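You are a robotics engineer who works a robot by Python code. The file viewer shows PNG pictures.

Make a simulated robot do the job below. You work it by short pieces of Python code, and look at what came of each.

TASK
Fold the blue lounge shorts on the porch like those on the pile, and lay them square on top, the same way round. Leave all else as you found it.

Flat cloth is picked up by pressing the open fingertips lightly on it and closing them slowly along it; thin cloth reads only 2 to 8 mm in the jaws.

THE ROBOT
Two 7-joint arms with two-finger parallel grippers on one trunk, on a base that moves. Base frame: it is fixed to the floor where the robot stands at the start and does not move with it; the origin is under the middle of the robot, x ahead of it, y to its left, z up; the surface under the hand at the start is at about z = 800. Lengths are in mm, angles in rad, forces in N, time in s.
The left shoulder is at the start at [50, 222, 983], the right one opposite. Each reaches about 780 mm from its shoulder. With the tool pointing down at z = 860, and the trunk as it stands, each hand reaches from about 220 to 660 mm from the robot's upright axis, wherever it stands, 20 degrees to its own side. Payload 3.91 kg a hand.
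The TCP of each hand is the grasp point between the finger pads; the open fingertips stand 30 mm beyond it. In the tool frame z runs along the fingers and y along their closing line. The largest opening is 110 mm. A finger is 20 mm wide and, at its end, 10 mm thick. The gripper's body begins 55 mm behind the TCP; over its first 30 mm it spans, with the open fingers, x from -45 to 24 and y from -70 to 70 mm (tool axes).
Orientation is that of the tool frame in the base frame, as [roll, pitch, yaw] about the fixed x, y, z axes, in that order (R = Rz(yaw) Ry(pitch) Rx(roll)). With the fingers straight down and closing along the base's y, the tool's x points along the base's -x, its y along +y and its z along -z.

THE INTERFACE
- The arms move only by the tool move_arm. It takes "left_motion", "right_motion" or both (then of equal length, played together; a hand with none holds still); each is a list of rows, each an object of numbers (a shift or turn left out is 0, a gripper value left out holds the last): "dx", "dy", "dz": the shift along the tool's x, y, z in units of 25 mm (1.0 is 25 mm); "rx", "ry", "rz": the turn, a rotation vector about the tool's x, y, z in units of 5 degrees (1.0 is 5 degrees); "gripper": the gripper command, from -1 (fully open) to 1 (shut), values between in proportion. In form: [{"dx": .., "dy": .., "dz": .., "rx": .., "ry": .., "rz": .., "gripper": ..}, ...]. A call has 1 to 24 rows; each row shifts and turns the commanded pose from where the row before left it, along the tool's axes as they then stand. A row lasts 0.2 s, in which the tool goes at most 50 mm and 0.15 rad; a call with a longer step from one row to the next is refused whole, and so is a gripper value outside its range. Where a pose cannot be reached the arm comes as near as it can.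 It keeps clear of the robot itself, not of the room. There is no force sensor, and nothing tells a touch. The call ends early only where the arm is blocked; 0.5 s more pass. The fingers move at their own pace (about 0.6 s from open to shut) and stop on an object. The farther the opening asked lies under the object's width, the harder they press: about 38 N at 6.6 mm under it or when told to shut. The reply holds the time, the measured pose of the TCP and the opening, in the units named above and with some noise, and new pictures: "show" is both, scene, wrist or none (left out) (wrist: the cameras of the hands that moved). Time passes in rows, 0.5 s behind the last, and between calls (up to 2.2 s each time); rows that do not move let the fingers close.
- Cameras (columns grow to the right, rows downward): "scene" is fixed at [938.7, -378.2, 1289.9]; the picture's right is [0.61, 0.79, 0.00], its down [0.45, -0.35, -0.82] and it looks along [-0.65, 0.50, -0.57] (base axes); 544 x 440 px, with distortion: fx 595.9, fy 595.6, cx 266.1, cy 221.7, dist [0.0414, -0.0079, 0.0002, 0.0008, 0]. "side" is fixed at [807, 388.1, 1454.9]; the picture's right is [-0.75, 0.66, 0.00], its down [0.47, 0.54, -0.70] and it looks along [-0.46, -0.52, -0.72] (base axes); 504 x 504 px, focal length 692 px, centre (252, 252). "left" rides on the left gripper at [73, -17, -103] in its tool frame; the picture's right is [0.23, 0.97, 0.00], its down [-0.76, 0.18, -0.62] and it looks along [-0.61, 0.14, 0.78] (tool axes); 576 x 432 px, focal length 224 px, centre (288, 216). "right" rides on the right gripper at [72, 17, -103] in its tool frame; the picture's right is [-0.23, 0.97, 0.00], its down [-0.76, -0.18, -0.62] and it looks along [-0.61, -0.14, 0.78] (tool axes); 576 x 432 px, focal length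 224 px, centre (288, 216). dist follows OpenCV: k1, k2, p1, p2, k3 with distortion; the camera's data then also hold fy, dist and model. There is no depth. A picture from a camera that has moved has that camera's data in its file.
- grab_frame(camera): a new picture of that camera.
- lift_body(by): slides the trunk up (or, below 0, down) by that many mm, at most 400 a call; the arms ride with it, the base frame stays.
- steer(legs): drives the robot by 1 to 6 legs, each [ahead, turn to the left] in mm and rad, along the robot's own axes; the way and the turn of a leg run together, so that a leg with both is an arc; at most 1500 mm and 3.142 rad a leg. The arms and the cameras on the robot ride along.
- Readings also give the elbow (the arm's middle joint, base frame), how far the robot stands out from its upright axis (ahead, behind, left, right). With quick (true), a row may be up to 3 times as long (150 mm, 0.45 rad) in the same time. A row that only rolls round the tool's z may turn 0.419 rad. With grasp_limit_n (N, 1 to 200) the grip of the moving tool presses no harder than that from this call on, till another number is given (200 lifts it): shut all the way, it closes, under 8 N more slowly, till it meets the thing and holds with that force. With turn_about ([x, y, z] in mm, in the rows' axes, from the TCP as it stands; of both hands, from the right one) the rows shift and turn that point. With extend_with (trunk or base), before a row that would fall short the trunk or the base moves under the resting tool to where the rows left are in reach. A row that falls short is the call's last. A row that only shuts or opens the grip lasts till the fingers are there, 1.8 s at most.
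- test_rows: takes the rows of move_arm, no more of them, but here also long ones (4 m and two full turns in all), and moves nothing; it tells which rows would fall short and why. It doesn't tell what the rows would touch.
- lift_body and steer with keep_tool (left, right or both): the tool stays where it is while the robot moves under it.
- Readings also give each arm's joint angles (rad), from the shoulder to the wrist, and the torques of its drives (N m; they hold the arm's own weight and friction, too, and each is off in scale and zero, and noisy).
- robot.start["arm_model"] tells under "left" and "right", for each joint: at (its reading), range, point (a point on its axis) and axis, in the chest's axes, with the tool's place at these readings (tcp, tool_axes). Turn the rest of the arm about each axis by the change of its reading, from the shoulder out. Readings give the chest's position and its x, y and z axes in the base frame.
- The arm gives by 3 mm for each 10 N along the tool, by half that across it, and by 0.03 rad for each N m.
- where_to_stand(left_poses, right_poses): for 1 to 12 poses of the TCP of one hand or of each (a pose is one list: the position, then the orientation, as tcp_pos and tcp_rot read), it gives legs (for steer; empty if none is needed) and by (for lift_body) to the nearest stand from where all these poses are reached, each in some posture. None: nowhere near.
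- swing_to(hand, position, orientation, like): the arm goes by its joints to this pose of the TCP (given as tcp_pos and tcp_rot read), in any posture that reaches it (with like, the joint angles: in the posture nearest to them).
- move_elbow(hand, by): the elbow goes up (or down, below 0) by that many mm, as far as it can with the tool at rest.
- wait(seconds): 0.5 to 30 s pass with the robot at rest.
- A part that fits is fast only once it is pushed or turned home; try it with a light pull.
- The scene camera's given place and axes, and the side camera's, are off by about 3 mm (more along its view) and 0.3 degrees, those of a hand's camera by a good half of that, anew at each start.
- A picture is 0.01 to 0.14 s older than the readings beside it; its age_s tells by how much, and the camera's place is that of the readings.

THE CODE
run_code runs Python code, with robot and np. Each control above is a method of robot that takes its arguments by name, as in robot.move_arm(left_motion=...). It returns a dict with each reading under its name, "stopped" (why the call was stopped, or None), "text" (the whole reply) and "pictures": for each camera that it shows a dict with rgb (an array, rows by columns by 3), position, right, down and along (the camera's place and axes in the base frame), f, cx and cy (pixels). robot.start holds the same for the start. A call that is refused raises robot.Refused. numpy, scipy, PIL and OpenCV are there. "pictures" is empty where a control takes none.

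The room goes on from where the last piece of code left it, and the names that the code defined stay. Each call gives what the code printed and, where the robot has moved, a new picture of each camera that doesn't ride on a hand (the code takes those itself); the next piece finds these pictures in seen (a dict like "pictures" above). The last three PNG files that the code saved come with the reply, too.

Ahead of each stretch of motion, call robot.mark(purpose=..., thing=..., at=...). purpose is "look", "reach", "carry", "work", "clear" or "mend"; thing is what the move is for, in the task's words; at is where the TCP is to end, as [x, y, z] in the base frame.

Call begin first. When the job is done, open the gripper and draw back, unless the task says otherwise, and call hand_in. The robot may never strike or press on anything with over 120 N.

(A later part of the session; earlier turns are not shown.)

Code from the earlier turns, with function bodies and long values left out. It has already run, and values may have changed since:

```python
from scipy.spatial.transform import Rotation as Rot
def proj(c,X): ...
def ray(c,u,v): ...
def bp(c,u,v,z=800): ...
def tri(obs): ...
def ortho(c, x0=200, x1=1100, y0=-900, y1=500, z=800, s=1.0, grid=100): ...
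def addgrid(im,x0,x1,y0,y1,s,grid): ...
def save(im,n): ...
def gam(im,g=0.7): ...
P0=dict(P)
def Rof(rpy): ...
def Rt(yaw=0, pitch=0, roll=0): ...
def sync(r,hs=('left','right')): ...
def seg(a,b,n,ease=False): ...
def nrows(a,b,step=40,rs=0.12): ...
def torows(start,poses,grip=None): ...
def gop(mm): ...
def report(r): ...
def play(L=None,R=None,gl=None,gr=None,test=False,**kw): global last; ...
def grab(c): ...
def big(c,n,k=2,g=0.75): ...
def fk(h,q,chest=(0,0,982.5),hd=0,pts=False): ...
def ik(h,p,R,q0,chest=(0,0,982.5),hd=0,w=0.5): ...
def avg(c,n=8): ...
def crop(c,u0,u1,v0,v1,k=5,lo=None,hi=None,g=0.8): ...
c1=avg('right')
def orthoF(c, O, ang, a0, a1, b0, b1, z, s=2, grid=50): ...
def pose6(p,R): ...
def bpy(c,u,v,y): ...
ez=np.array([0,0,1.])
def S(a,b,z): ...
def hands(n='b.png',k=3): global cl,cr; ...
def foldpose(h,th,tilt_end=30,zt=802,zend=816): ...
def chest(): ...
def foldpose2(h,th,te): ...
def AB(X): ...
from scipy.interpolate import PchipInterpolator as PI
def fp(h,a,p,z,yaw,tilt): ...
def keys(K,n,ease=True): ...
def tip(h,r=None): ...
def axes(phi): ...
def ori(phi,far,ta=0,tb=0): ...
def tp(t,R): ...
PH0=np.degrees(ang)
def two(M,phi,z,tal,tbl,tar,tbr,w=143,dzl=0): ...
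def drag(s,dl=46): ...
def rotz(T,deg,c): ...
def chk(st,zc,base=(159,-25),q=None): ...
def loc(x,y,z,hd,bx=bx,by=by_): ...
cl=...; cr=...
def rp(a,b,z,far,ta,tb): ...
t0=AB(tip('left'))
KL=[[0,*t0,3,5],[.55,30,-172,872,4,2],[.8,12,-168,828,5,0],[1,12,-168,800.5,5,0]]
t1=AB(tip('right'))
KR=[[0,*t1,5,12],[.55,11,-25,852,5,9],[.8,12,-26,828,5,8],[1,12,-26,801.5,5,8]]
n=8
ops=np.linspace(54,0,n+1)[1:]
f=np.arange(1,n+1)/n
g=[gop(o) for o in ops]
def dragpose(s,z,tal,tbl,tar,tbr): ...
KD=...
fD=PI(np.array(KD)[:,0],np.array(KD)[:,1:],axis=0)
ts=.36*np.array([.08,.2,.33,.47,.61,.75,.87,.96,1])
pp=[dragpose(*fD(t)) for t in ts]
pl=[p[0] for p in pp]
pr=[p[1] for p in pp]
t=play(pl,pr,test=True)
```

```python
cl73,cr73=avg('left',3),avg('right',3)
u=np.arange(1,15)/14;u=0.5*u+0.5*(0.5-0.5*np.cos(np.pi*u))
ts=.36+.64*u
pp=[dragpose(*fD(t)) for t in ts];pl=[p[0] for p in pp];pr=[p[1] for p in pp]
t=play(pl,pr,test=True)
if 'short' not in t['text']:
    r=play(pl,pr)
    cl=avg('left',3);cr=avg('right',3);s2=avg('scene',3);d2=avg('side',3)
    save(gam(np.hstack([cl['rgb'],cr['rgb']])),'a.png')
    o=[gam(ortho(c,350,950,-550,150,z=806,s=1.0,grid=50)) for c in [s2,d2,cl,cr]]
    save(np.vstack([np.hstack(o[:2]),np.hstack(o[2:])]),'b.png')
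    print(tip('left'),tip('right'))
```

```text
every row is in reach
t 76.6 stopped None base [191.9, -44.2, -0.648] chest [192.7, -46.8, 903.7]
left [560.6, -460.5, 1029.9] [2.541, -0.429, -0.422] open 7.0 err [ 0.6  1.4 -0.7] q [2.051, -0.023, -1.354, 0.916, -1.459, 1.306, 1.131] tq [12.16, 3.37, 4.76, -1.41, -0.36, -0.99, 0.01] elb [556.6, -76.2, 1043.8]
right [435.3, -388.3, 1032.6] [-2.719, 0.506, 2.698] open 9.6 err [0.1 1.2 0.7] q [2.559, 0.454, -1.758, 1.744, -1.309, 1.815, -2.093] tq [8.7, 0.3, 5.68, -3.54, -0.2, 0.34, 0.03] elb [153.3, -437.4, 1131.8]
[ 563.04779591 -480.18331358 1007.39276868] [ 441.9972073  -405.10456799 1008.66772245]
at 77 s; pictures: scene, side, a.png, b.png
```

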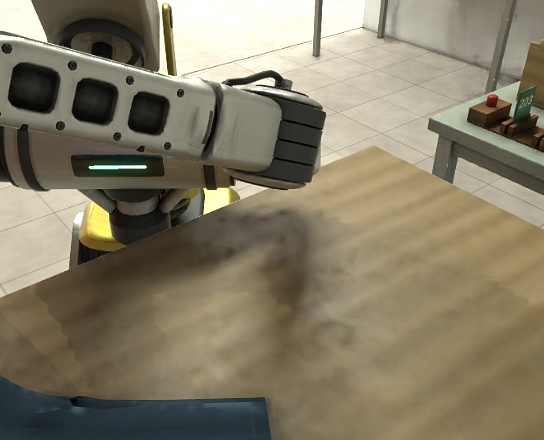

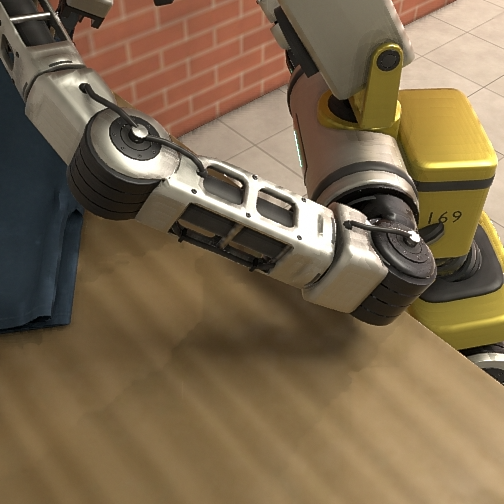

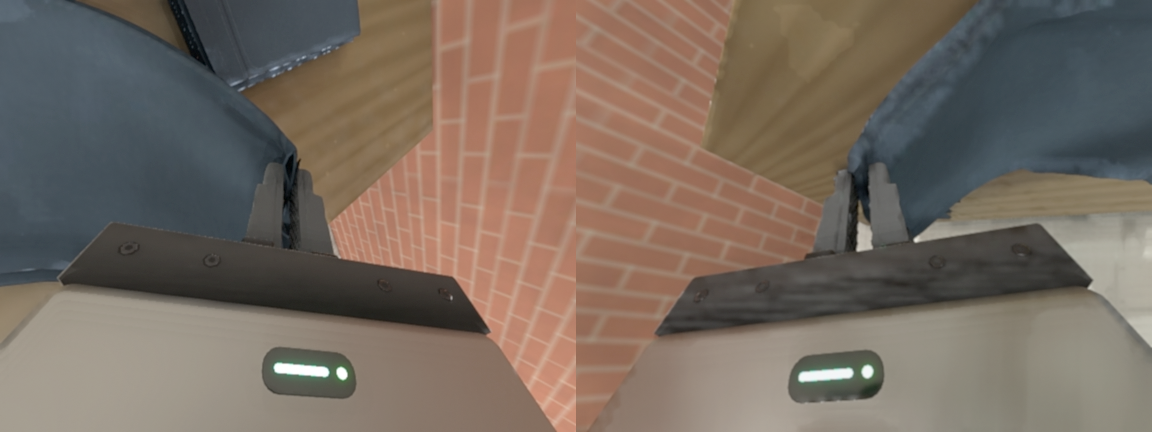

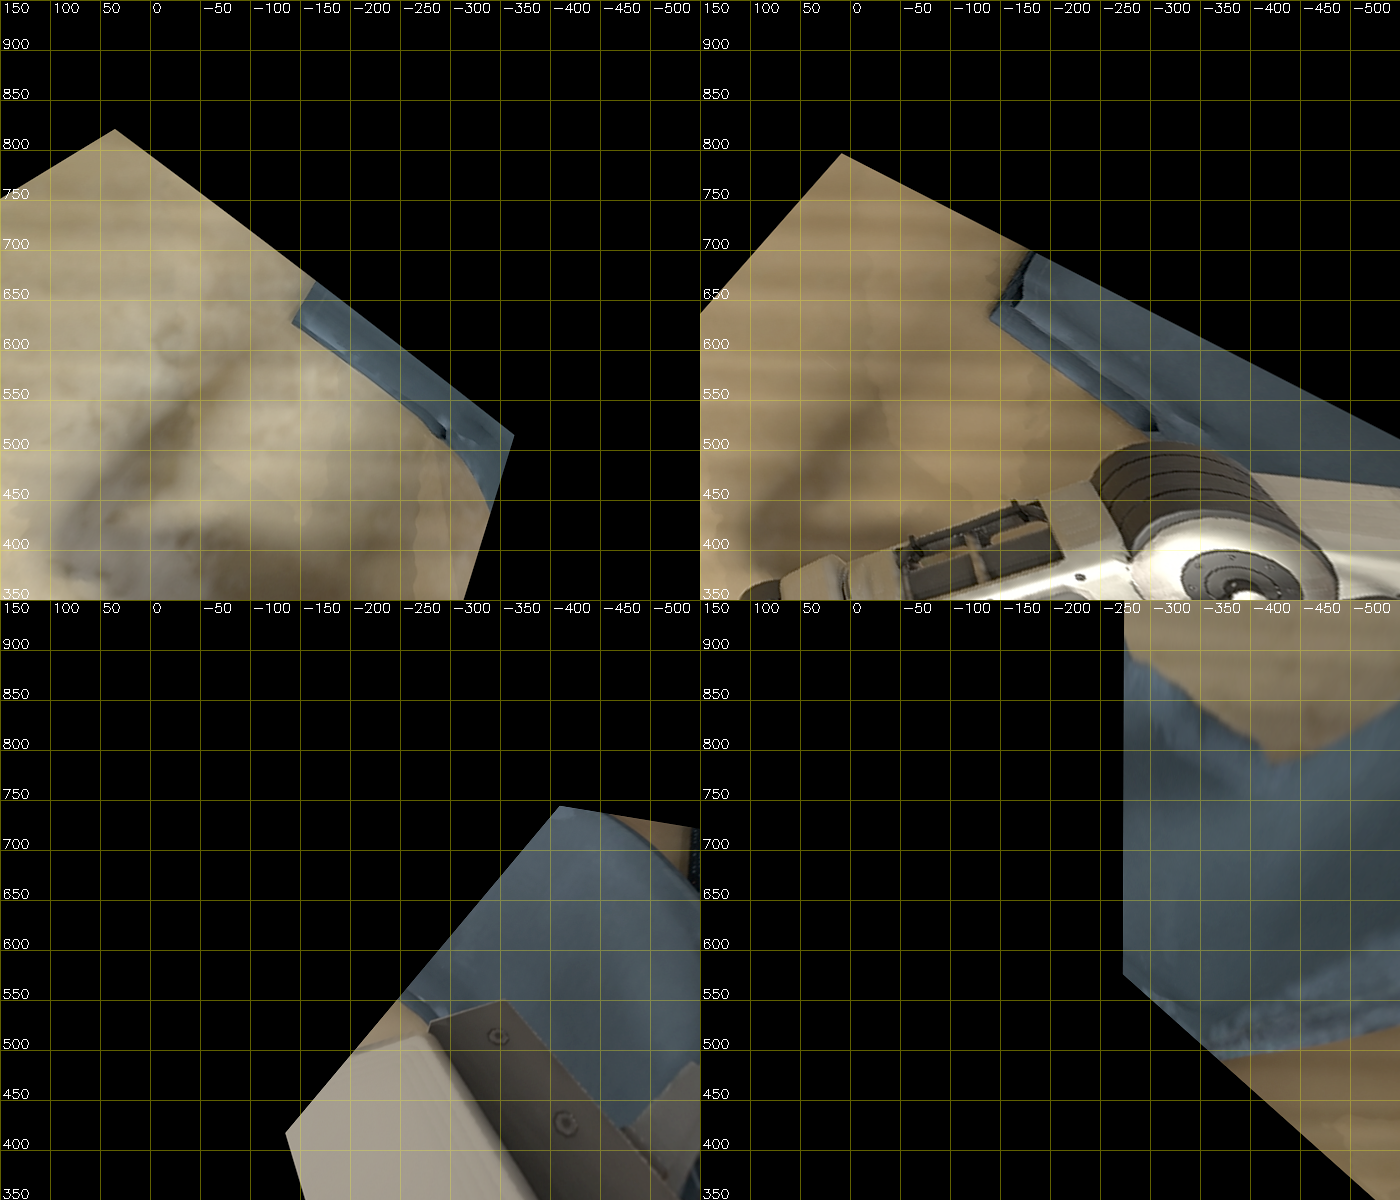

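```python
cl77=cl
PH2=59.4;A2,B2=axes(PH2);O2=np.array([631,-141,0.])-476*A2+35*B2
def S2(a,b,z): return O2+a*A2+b*B2+z*ez
def AB2(X):
    d=np.asarray(X)-O2;return np.round([d@A2,d@B2,X[2]])
m=AB2((tip('left')+tip('right'))/2);print(O2,m,drag(330,49)[1])
KF=[[0,m[0],m[1],1008,drag(330,49)[1],-32,26,-22,30],[.33,275,-93,1017,PH2,-15,28,-6,30],[.47,332,-97,1000,PH2,-9,24,3,26],[.8,445,-97,887,PH2,-2,10,15,14],[1,510,-97,822,PH2,0,3,20,10]]
fF=PI(np.array(KF)[:,0],np.array(KF)[:,1:],axis=0)
def fpose(t):
    a,b,z,ph,*l=fF(t);return two(S2(a,b,0),ph,z,*l,w=142)
u=np.arange(1,21)/20;u=0.6*u+0.4*(0.5-0.5*np.cos(np.pi*u))
pp=[fpose(t) for t in .84*u];pl=[p[0] for p in pp];pr=[p[1] for p in pp]
t=play(pl,pr,test=True)
def views(z=810,a0=230,a1=600,b0=-350,b1=50,s=1.8,cams=None):
    global cl,cr,s2,d2
    cl=avg('left',3);cr=avg('right',3);s2=avg('scene',3);d2=avg('side',3)
    save(gam(np.hstack([cl['rgb'],cr['rgb']])),'a.png')
    o=[orthoF(c,O2,np.radians(PH2),a0,a1,b0,b1,z,s=s) for c in [s2,d2,cl,cr]]
    save(np.vstack([np.hstack(o[:2]),np.hstack(o[2:])]),'b.png')
    print(AB2(tip('left')),AB2(tip('right')))
if 'short' not in t['text']:
    r=play(pl,pr);views()
```

```text
[ 358.57031516 -532.8967553     0.        ] [ 151.  -78. 1008.] 58.0434472291203
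every row is in reach
t 81.5 stopped None base [191.9, -44.2, -0.648] chest [192.6, -46.8, 903.3]
left [734.0, -221.4, 901.8] [3.112, -0.148, -0.534] open 6.9 err [ 1.  -0.3 -1.6] q [1.965, 0.55, -1.581, 1.26, -1.396, 1.738, 0.838] tq [12.3, -0.94, 5.95, -1.49, 0.03, 0.02, -0.01] elb [643.2, 66.3, 1001.7]
right [604.4, -157.5, 901.7] [2.852, 0.231, 2.574] open 10.1 err [ 0.1 -2.1 -0.1] q [2.143, -0.073, -1.634, 1.36, -1.147, 1.26, -1.81] tq [10.7, 4.75, 6.74, -2.19, 0.1, -0.3, 0.02] elb [323.7, -372.3, 1061.4]
[ 458. -169.  872.] [457. -27. 874.]
at 82 s; pictures: scene, side, a.png, b.png
```

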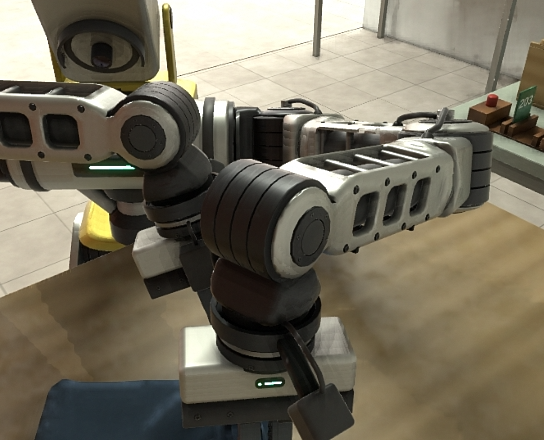

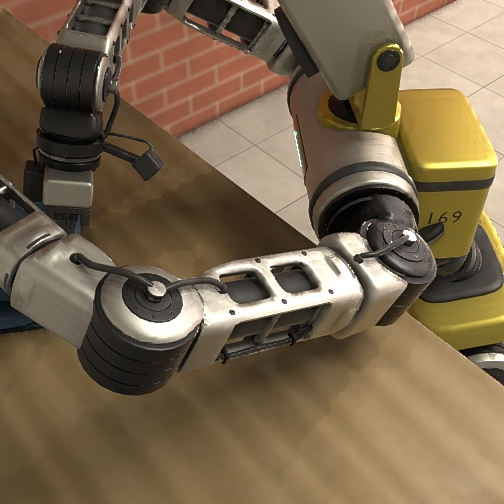

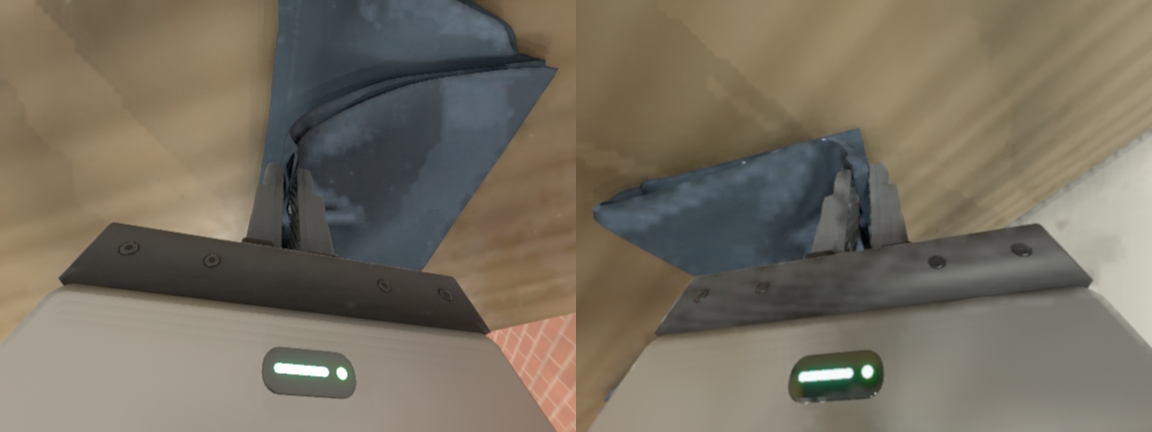

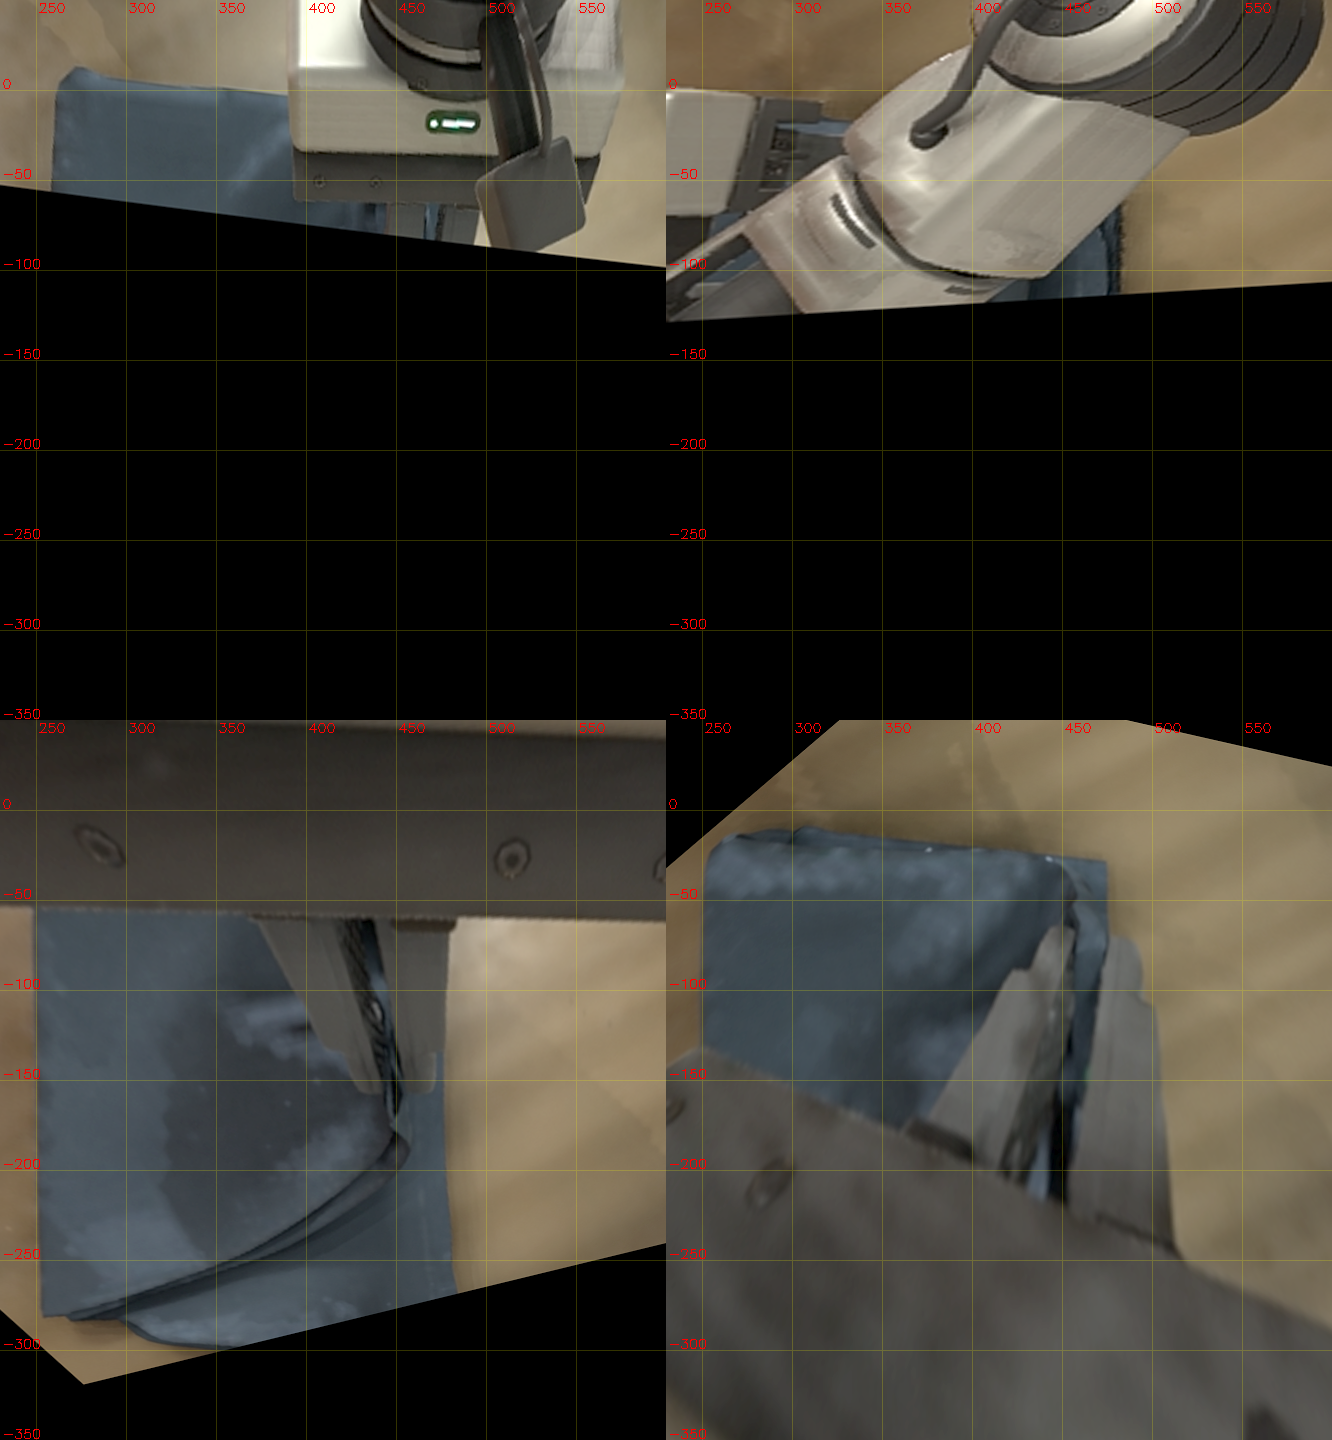

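```python
u=np.arange(1,7)/6;u=0.5*u+0.5*(0.5-0.5*np.cos(np.pi*u))
pp=[fpose(t) for t in .84+.16*u];pl=[p[0] for p in pp];pr=[p[1] for p in pp]
t=play(pl,pr,test=True)
if 'short' not in t['text']:
    r=play(pl,pr);views(z=815)
```

```text
every row is in reach
t 83.2 stopped None base [191.9, -44.2, -0.648] chest [192.4, -46.9, 903.3]
left [762.4, -178.2, 852.0] [3.137, -0.052, -0.53] open 7.0 err [1.  0.4 0. ] q [1.881, 0.658, -1.616, 1.278, -1.407, 1.735, 0.744] tq [12.44, -1.14, 4.97, -0.84, -0.27, 0.17, 0.08] elb [655.1, 93.9, 976.4]
right [629.5, -113.1, 852.7] [2.787, 0.174, 2.576] open 10.1 err [-1.5  0.2  3. ] q [2.025, -0.208, -1.663, 1.258, -1.182, 1.155, -1.796] tq [10.62, 4.44, 6.78, -1.49, 0.15, -0.45, 0.06] elb [356.0, -345.1, 1027.0]
[ 511. -169.  822.] [510. -25. 825.]
at 83 s; pictures: scene, side, a.png, b.png
```

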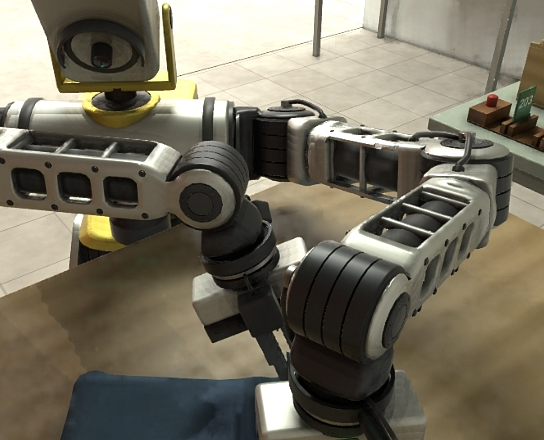

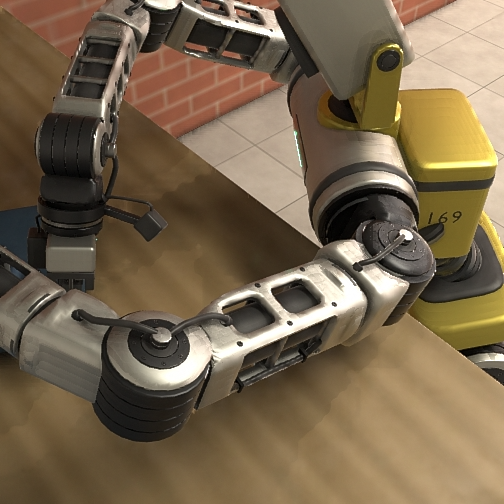

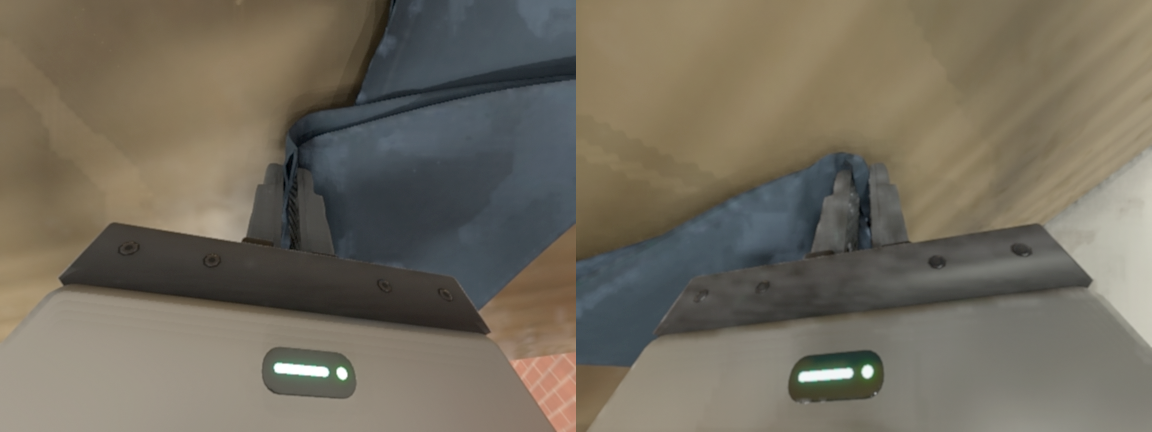

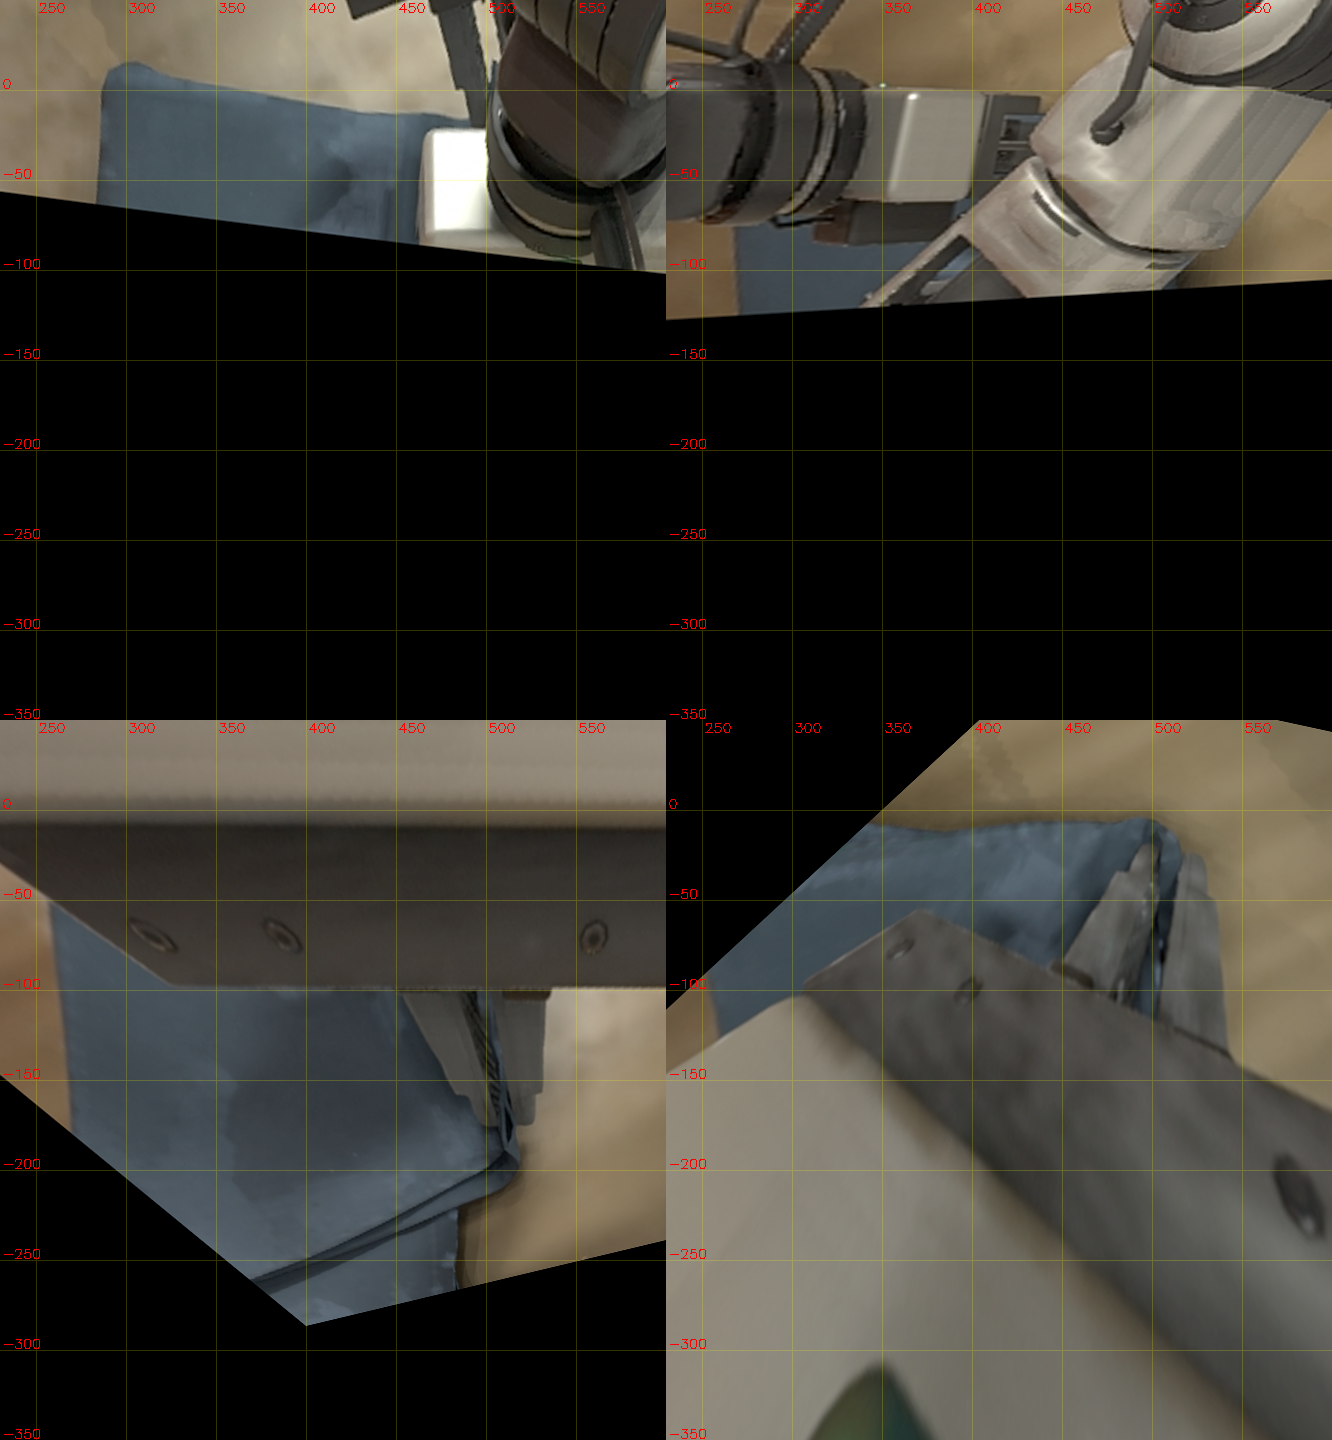

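```python
def rp2(a,b,z,far,ta,tb,ph=None): return tp(S2(a,b,z),ori(ph or PH2,far,ta,tb))
KL=[[0,510,-168,822,0,3],[.2,524,-170,817,0,3],[.35,540,-172,812.5,0,3],[.7,578,-172,811,0,3],[.85,582,-172,840,0,4],[1,560,-180,900,0,6]]
KR=[[0,510,-26,822,20,10],[.2,524,-26,824,20,10],[.35,540,-26,824,21,10],[.7,578,-26,823,24,10],[.85,580,-28,852,24,10],[1,545,-30,905,18,10]]
n=17
pl=[rp2(k[0],k[1],k[2],1,k[3],k[4]) for k in keys(KL,n,False)];pr=[rp2(k[0],k[1],k[2],0,k[3],k[4]) for k in keys(KR,n,False)]
g=[gop(o) for o in [16,24,32]]+[None]*(n-3)
t=play(pl,pr,test=True)
if 'short' not in t['text']:
    robot.mark(purpose='clear',thing='waistband of the blue shorts',at=list(pl[-1][0]))
    r=play(pl,pr,g,g);views(z=812)
```

```text
right hand would fall short: row 13, 14, 16 (row 13: joint 2 at its end (1 is at the shoulder); short by 3.0 mm and 0.0 rad; the last pose is in reach with the trunk moved by 50.0 mm; with extend_with the robot looks for a place from which the rows are in reach)
at 83 s; pictures: scene, side
```

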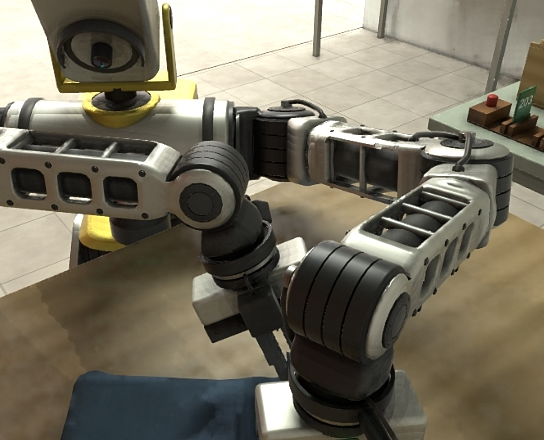

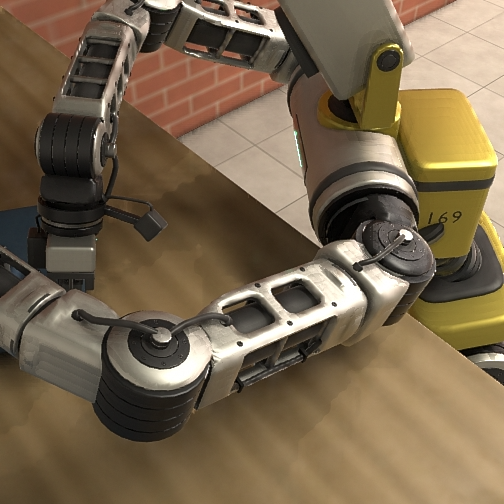

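```python
KL=[[0,510,-168,822,0,3],[.15,524,-170,817,0,3],[.26,540,-172,812.5,0,3],[.52,577,-172,811,0,3],[.63,581,-172,840,0,4],[.78,540,-180,900,0,7],[1,440,-205,935,0,12]]
KR=[[0,510,-26,822,20,10],[.15,524,-26,824,21,10],[.26,540,-26,825,24,10],[.52,576,-26,826,30,10],[.63,577,-28,855,31,10],[.78,525,-30,905,22,12],[1,420,-35,935,8,16]]
n=23
pl=[rp2(k[0],k[1],k[2],1,k[3],k[4]) for k in keys(KL,n,False)];pr=[rp2(k[0],k[1],k[2],0,k[3],k[4]) for k in keys(KR,n,False)]
g=[gop(o) for o in [16,24,32]]+[None]*(n-9)+[gop(o) for o in [40,48,56,64,72,80]]
t=play(pl,pr,test=True)
if 'short' not in t['text']:
    robot.mark(purpose='clear',thing='waistband of the blue shorts',at=list(pl[-1][0]))
    r=play(pl,pr,g,g);views(z=812)
```

```text
every row is in reach
t 88.3 stopped None base [191.9, -44.2, -0.648] chest [193.5, -45.6, 904.3]
left [753.6, -256.3, 963.3] [-3.141, -0.209, -0.533] open 80.2 err [-0. -1. -1.] q [2.032, 0.33, -1.553, 0.883, -1.47, 1.812, 0.675] tq [13.16, 0.03, 4.72, -0.74, 0.07, -0.23, 0.05] elb [620.4, 10.2, 1033.7]
right [593.7, -190.1, 964.5] [2.992, 0.281, 2.584] open 80.3 err [ 0.4 -1.5  1. ] q [2.255, -0.079, -1.599, 1.227, -1.112, 1.487, -1.911] tq [10.46, 4.46, 5.87, -2.93, 0.02, -0.09, -0.01] elb [306.7, -358.4, 1088.8]
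[ 439. -205.  934.] [419. -36. 936.]
at 88 s; pictures: scene, side, a.png, b.png
```

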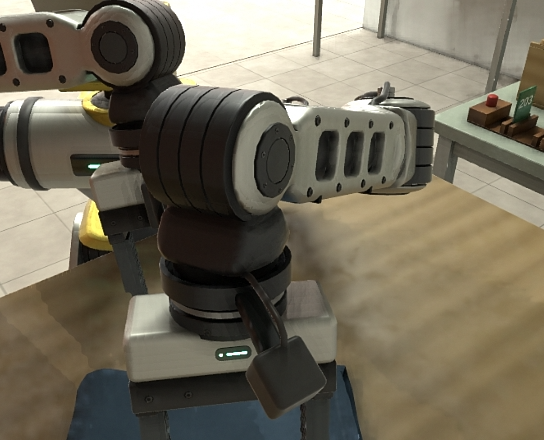

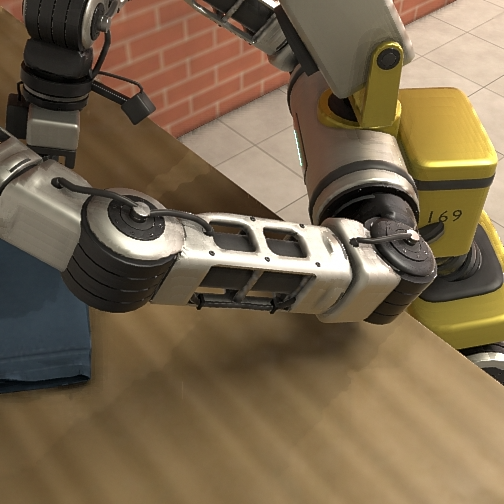

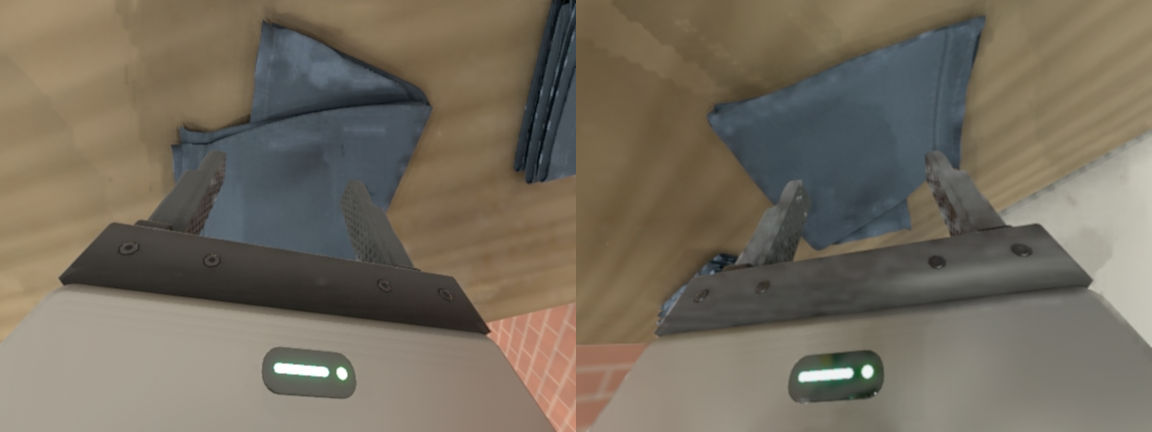

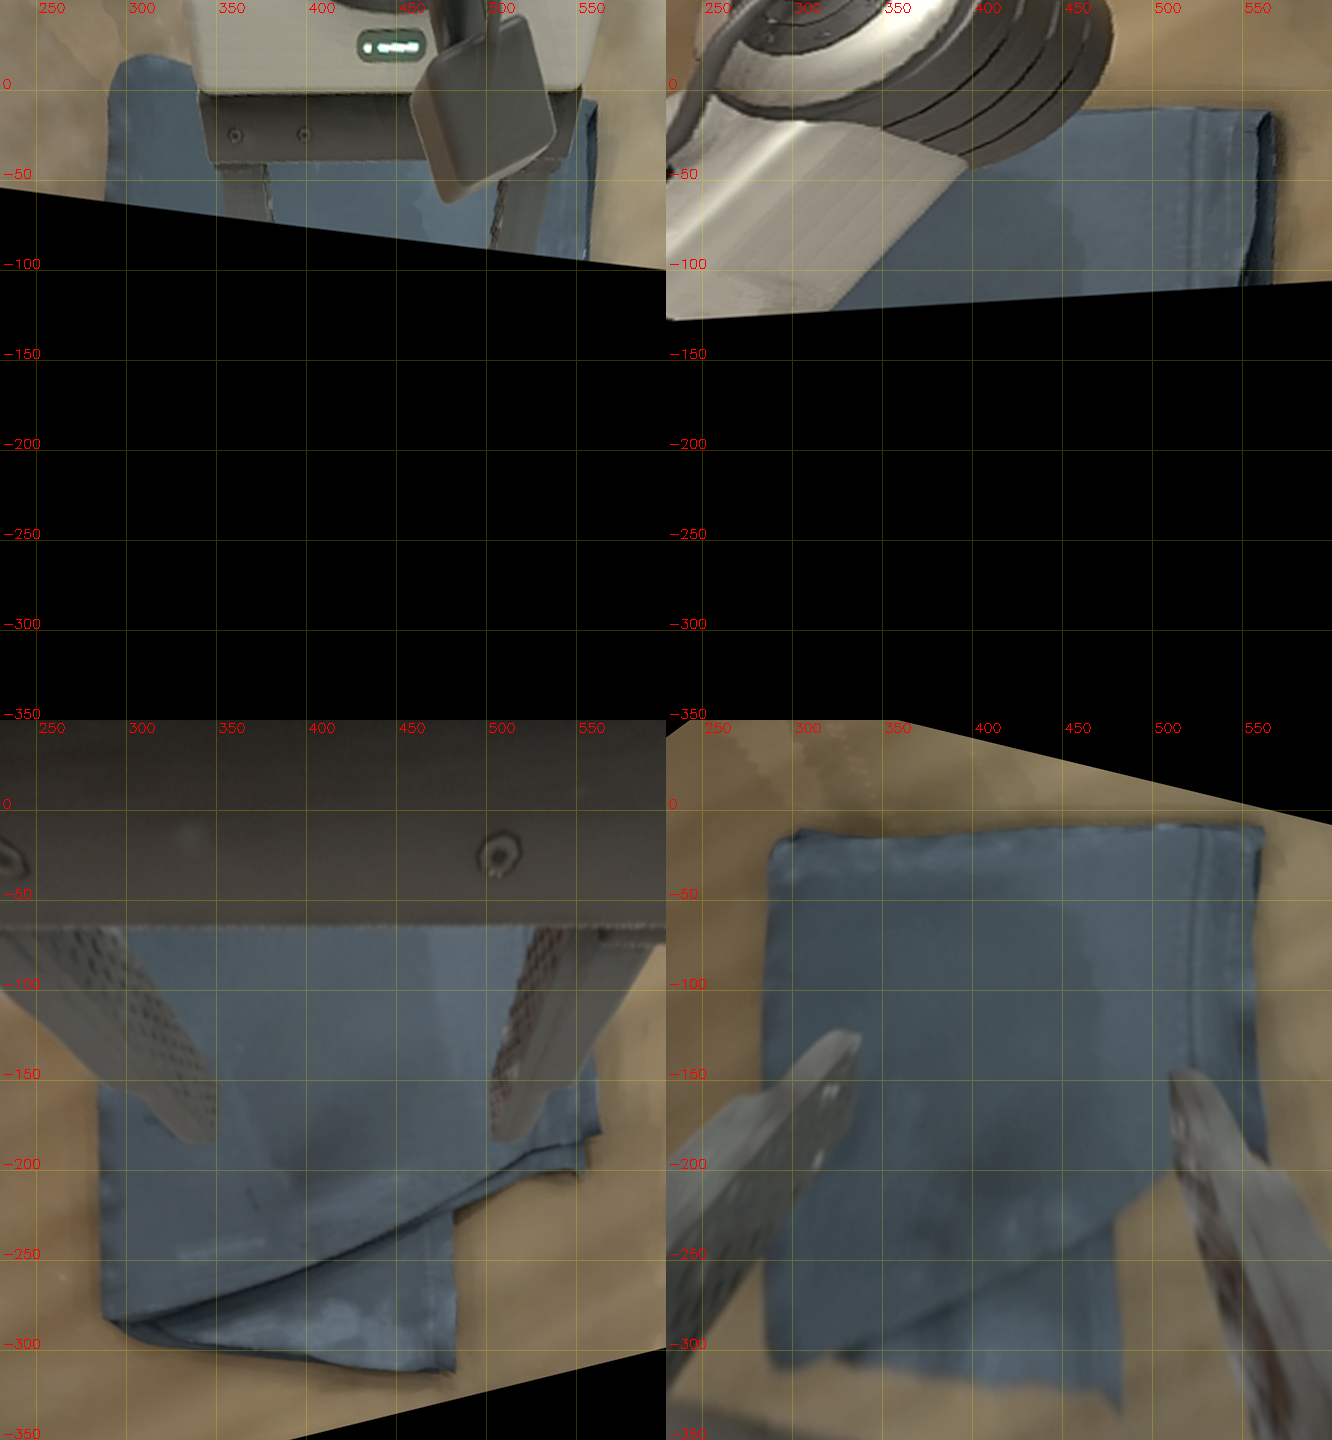

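```python
cl88,cr88=cl,cr
for z in [846]:
    o=[gam(ortho(c,580,960,-880,-490,z=z,s=1.7,grid=50),0.85) for c in [c1,cl73,cl77,cr73]]
    save(np.vstack([np.hstack(o[:2]),np.hstack(o[2:])]),'a.png')
save(np.hstack([crop(cl77,160,370,0,110,4,10,160),]),'b.png')
save(np.hstack([crop(cl73,476,576,90,220,5,10,140),crop(cl88,476,576,70,200,5,10,140)]),'c.png')
print('wall foot',bp(P0['right'],85,155,0),bp(P0['right'],0,50,0),'table end',bp(cl77,433,128,800),bp(cl77,436,0,800))
```

```text
wall foot [  464.26638182 -1266.71573243     0.        ] [   13.57090478 -1255.49756314     0.        ] table end [  318.64249251 -1146.41697291   800.        ] [  621.34891045 -1171.37021466   800.        ]
at 88 s; pictures: a.png, b.png, c.png
```

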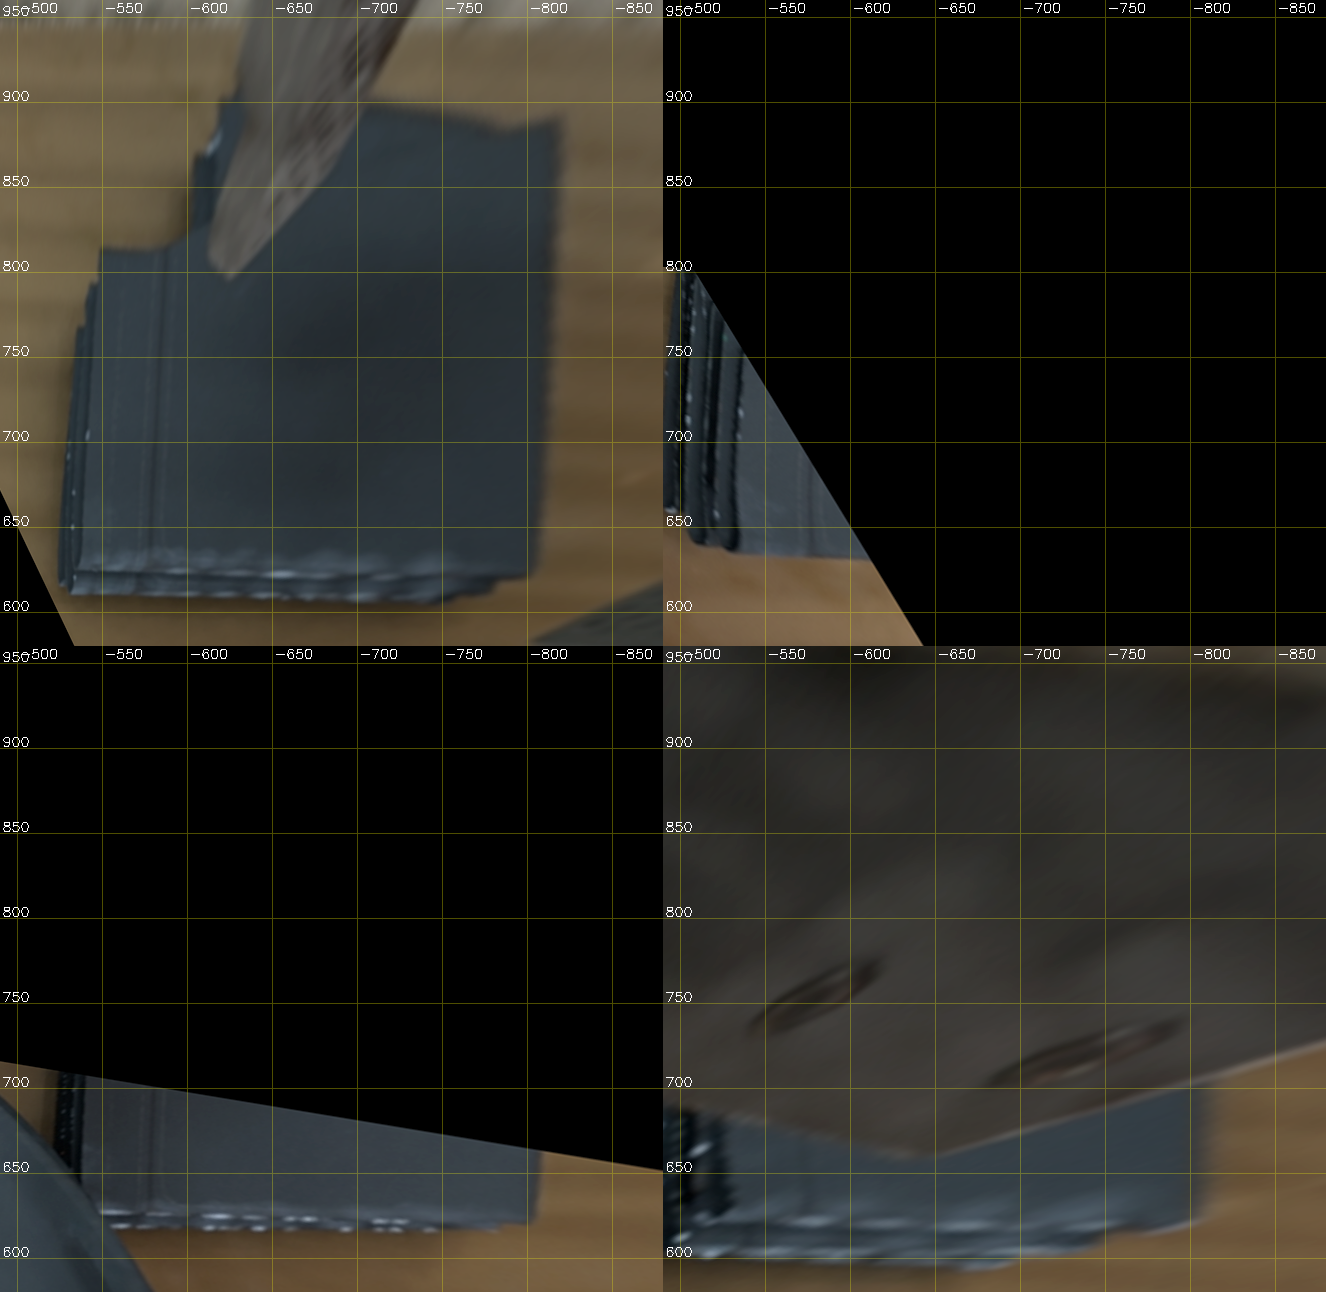

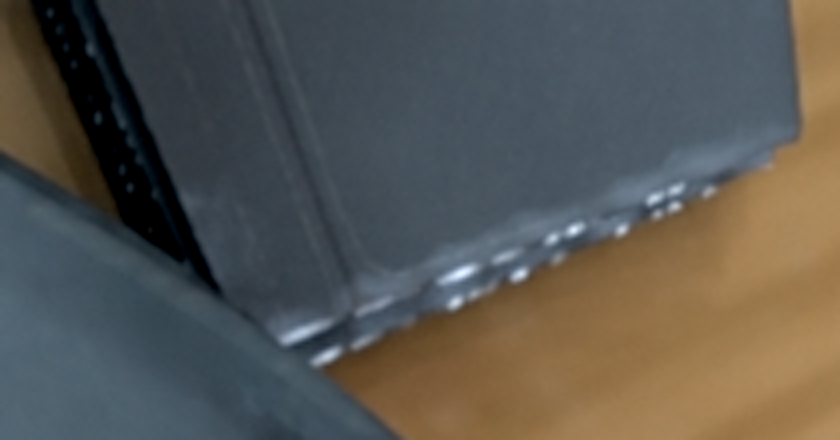

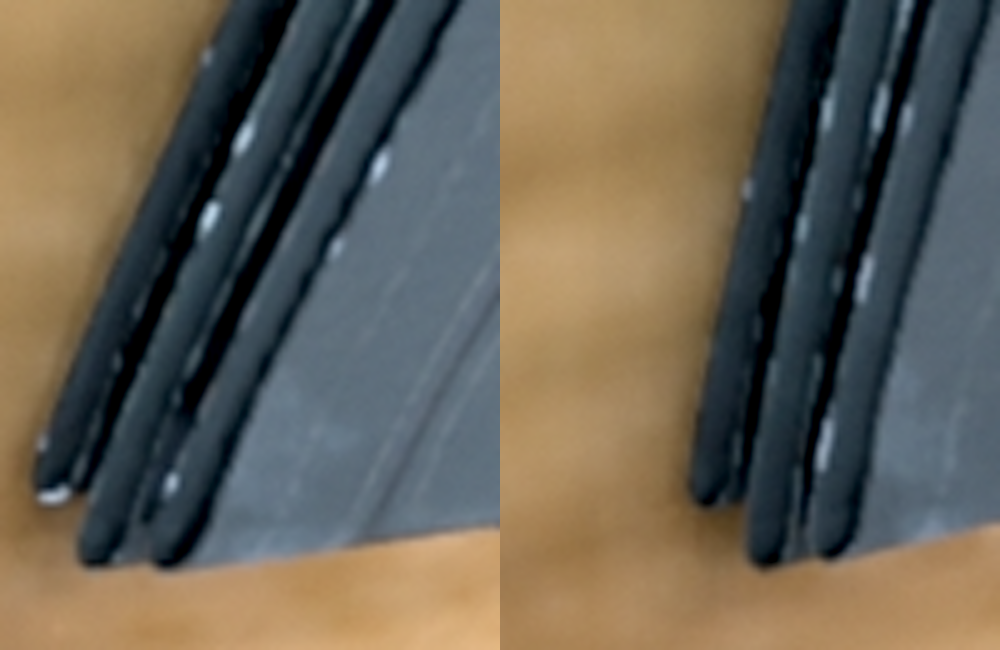

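```python
PH3=87.5;A3,B3=axes(PH3);O3=np.array([627,-537,0.])-558*A3+9*B3
def S3(a,b,z): return O3+a*A3+b*B3+z*ez
def AB3(X):
    d=np.asarray(X)-O3;return np.round([d@A3,d@B3,X[2]])
print([np.round(S3(*p,0)[:2]) for p in [(290,-6),(290,-284),(558,-195),(482,-312)]])
BL,BR=-260,-48
KP=[(596,1100,5),(470,992,10),(321,863,15),(275,872,5)]
TA,TB=np.meshgrid(np.arange(-45,46,3.),np.arange(5,56,3.))
Z=np.array([ori(PH3,0,a,b)[:,2] for a,b in zip(TA.ravel(),TB.ravel())])
def best(base,hd,zc,detail=False):
    tot=0;out=[]
    for a,z,des in KP:
        W={};C={}
        for h,b,sg in [('left',BL,1),('right',BR,-1)]:
            sh=np.array(loc(50,222*sg,zc,np.radians(hd),*base));w=S3(a,b,z)-220*Z;d=w-sh
            rel=np.degrees(np.arctan2(d[:,1],d[:,0]))-hd
            c=((TA.ravel()-des)/20)**2+((TB.ravel()-28)/15)**2
            c=c+1e3*(np.linalg.norm(d,axis=1)>560)+1e3*(-sg*rel>42)
            W[h]=w;C[h]=c
        il=np.argsort(C['left'])[:40];ir=np.argsort(C['right'])[:40]
        D=np.linalg.norm(W['left'][il][:,None]-W['right'][ir][None],axis=2)
        T=C['left'][il][:,None]+C['right'][ir][None]+1e3*(D<160)
        i,j=np.unravel_index(T.argmin(),T.shape);tot+=T[i,j]
        out.append([float(v) for v in (TA.ravel()[il[i]],TB.ravel()[il[i]],TA.ravel()[ir[j]],TB.ravel()[ir[j]])])
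    return (tot,out) if detail else tot
for zc,xf in [(910,lambda hd:200),(1100,lambda hd:292-70*np.cos(np.radians(hd))-200*abs(np.sin(np.radians(hd))))]:
    res=sorted([(best((xf(hd),y),hd,zc),y,hd) for y in range(-350,-751,-50) for hd in range(-60,1,5)])
    for c,y,hd in res[:6]: print(zc,round(c,1),round(xf(hd)),y,hd,best((xf(hd),y),hd,zc,True)[1])
```

```text
[array([ 612., -805.]), array([ 890., -817.]), array([ 813., -545.]), array([ 926., -626.])]
910 9.3 200 -550 -25 [[-3.0, 38.0, 45.0, 26.0], [3.0, 35.0, 9.0, 29.0], [-6.0, 41.0, 15.0, 29.0], [-21.0, 41.0, 6.0, 29.0]]
910 9.7 200 -600 -15 [[6.0, 44.0, 39.0, 23.0], [3.0, 38.0, 9.0, 29.0], [-9.0, 41.0, 15.0, 29.0], [-21.0, 44.0, 6.0, 29.0]]
910 9.9 200 -650 -10 [[6.0, 47.0, 45.0, 23.0], [6.0, 38.0, 12.0, 29.0], [-3.0, 41.0, 15.0, 29.0], [-18.0, 41.0, 6.0, 29.0]]
910 10.2 200 -500 -30 [[0.0, 38.0, 39.0, 29.0], [0.0, 35.0, 9.0, 29.0], [-12.0, 44.0, 15.0, 29.0], [-27.0, 41.0, 6.0, 29.0]]
910 10.5 200 -450 -40 [[0.0, 35.0, 45.0, 32.0], [3.0, 35.0, 9.0, 29.0], [-12.0, 41.0, 15.0, 29.0], [-24.0, 44.0, 6.0, 29.0]]
910 10.8 200 -550 -20 [[-6.0, 41.0, 36.0, 29.0], [0.0, 38.0, 9.0, 29.0], [-12.0, 44.0, 15.0, 29.0], [-27.0, 44.0, 6.0, 29.0]]
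1100 4.7 222 -700 0 [[6.0, 29.0, 33.0, 14.0], [9.0, 29.0, 12.0, 26.0], [3.0, 38.0, 15.0, 29.0], [-6.0, 41.0, 6.0, 29.0]]
1100 6.1 222 -750 0 [[6.0, 29.0, 39.0, 5.0], [9.0, 29.0, 21.0, 23.0], [9.0, 32.0, 15.0, 29.0], [-3.0, 32.0, 6.0, 29.0]]
1100 6.1 205 -700 -5 [[6.0, 29.0, 39.0, 11.0], [9.0, 29.0, 18.0, 29.0], [0.0, 35.0, 15.0, 29.0], [-9.0, 38.0, 6.0, 29.0]]
1100 6.2 222 -650 0 [[6.0, 29.0, 21.0, 17.0], [9.0, 29.0, 9.0, 29.0], [-9.0, 41.0, 15.0, 29.0], [-21.0, 44.0, 6.0, 29.0]]
1100 6.4 205 -650 -5 [[6.0, 29.0, 27.0, 14.0], [9.0, 29.0, 9.0, 29.0], [-6.0, 41.0, 15.0, 29.0], [-21.0, 41.0, 6.0, 29.0]]
1100 6.8 188 -650 -10 [[6.0, 29.0, 39.0, 20.0], [9.0, 29.0, 12.0, 29.0], [-3.0, 41.0, 15.0, 29.0], [-18.0, 41.0, 6.0, 29.0]]
at 88 s; pictures: none, as the robot has not moved
```

```python
def ori2(phi,far,ta=0,tb=0):
    A,B=axes(phi)
    return Rot.from_rotvec(np.radians(-ta*B)).as_matrix()@Rot.from_rotvec(np.radians(-tb*A)).as_matrix()@Rt(phi-90+(180 if far else 0))
def q2(a,b,z,far,ta,tb): return tp(S2(a,b,z),ori2(PH2,far,ta,tb))
BL,BR=-265,-52
KL=[[0,440,-205,935,0,12],[.55,325,-250,895,9,29],[.8,303,-263,850,13,36],[1,303,BL,810,13,36]]
KR=[[0,420,-35,935,8,16],[.55,320,-45,895,11,23],[.8,303,-51,850,13,27],[1,303,BR,809,13,27]]
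n=14
pl=[q2(k[0],k[1],k[2],1,k[3],k[4]) for k in keys(KL,n)];pr=[q2(k[0],k[1],k[2],0,k[3],k[4]) for k in keys(KR,n)]
g=[gop(o) for o in [74,68,62,57,52]]+[None]*(n-5)
t=play(pl+[q2(321,BL,812,1,24,36)],pr+[q2(321,BR,811,0,24,27)],test=True)
if 'short' not in t['text']:
    robot.mark(purpose='reach',thing='cross fold of the folded blue shorts',at=list(pl[-1][0]))
    r=play(pl,pr,g,g);print(AB2(tip('left')),AB2(tip('right')));hands()
```

```text
every row is in reach
t 91.3 stopped None base [191.9, -44.2, -0.648] chest [192.5, -45.5, 903.7]
left [722.5, -403.0, 837.2] [-2.863, -0.617, -0.697] open 51.9 err [-0.4 -0.3  3.6] q [1.866, -0.005, -1.831, 0.941, -1.836, 1.386, 1.012] tq [10.88, 0.4, 3.41, -1.59, -0.03, -0.25, 0.03] elb [580.2, -87.9, 985.4]
right [543.4, -296.0, 838.4] [2.891, 0.466, 2.492] open 52.1 err [0.6 0.8 3.4] q [2.115, 0.387, -1.812, 1.936, -1.569, 1.096, -1.6] tq [8.06, 1.47, 4.88, -0.88, 0.24, -0.02, 0.11] elb [238.6, -472.4, 1047.9]
[ 302. -265.  814.] [304. -52. 812.]
at 91 s; pictures: scene, side, b.png
```

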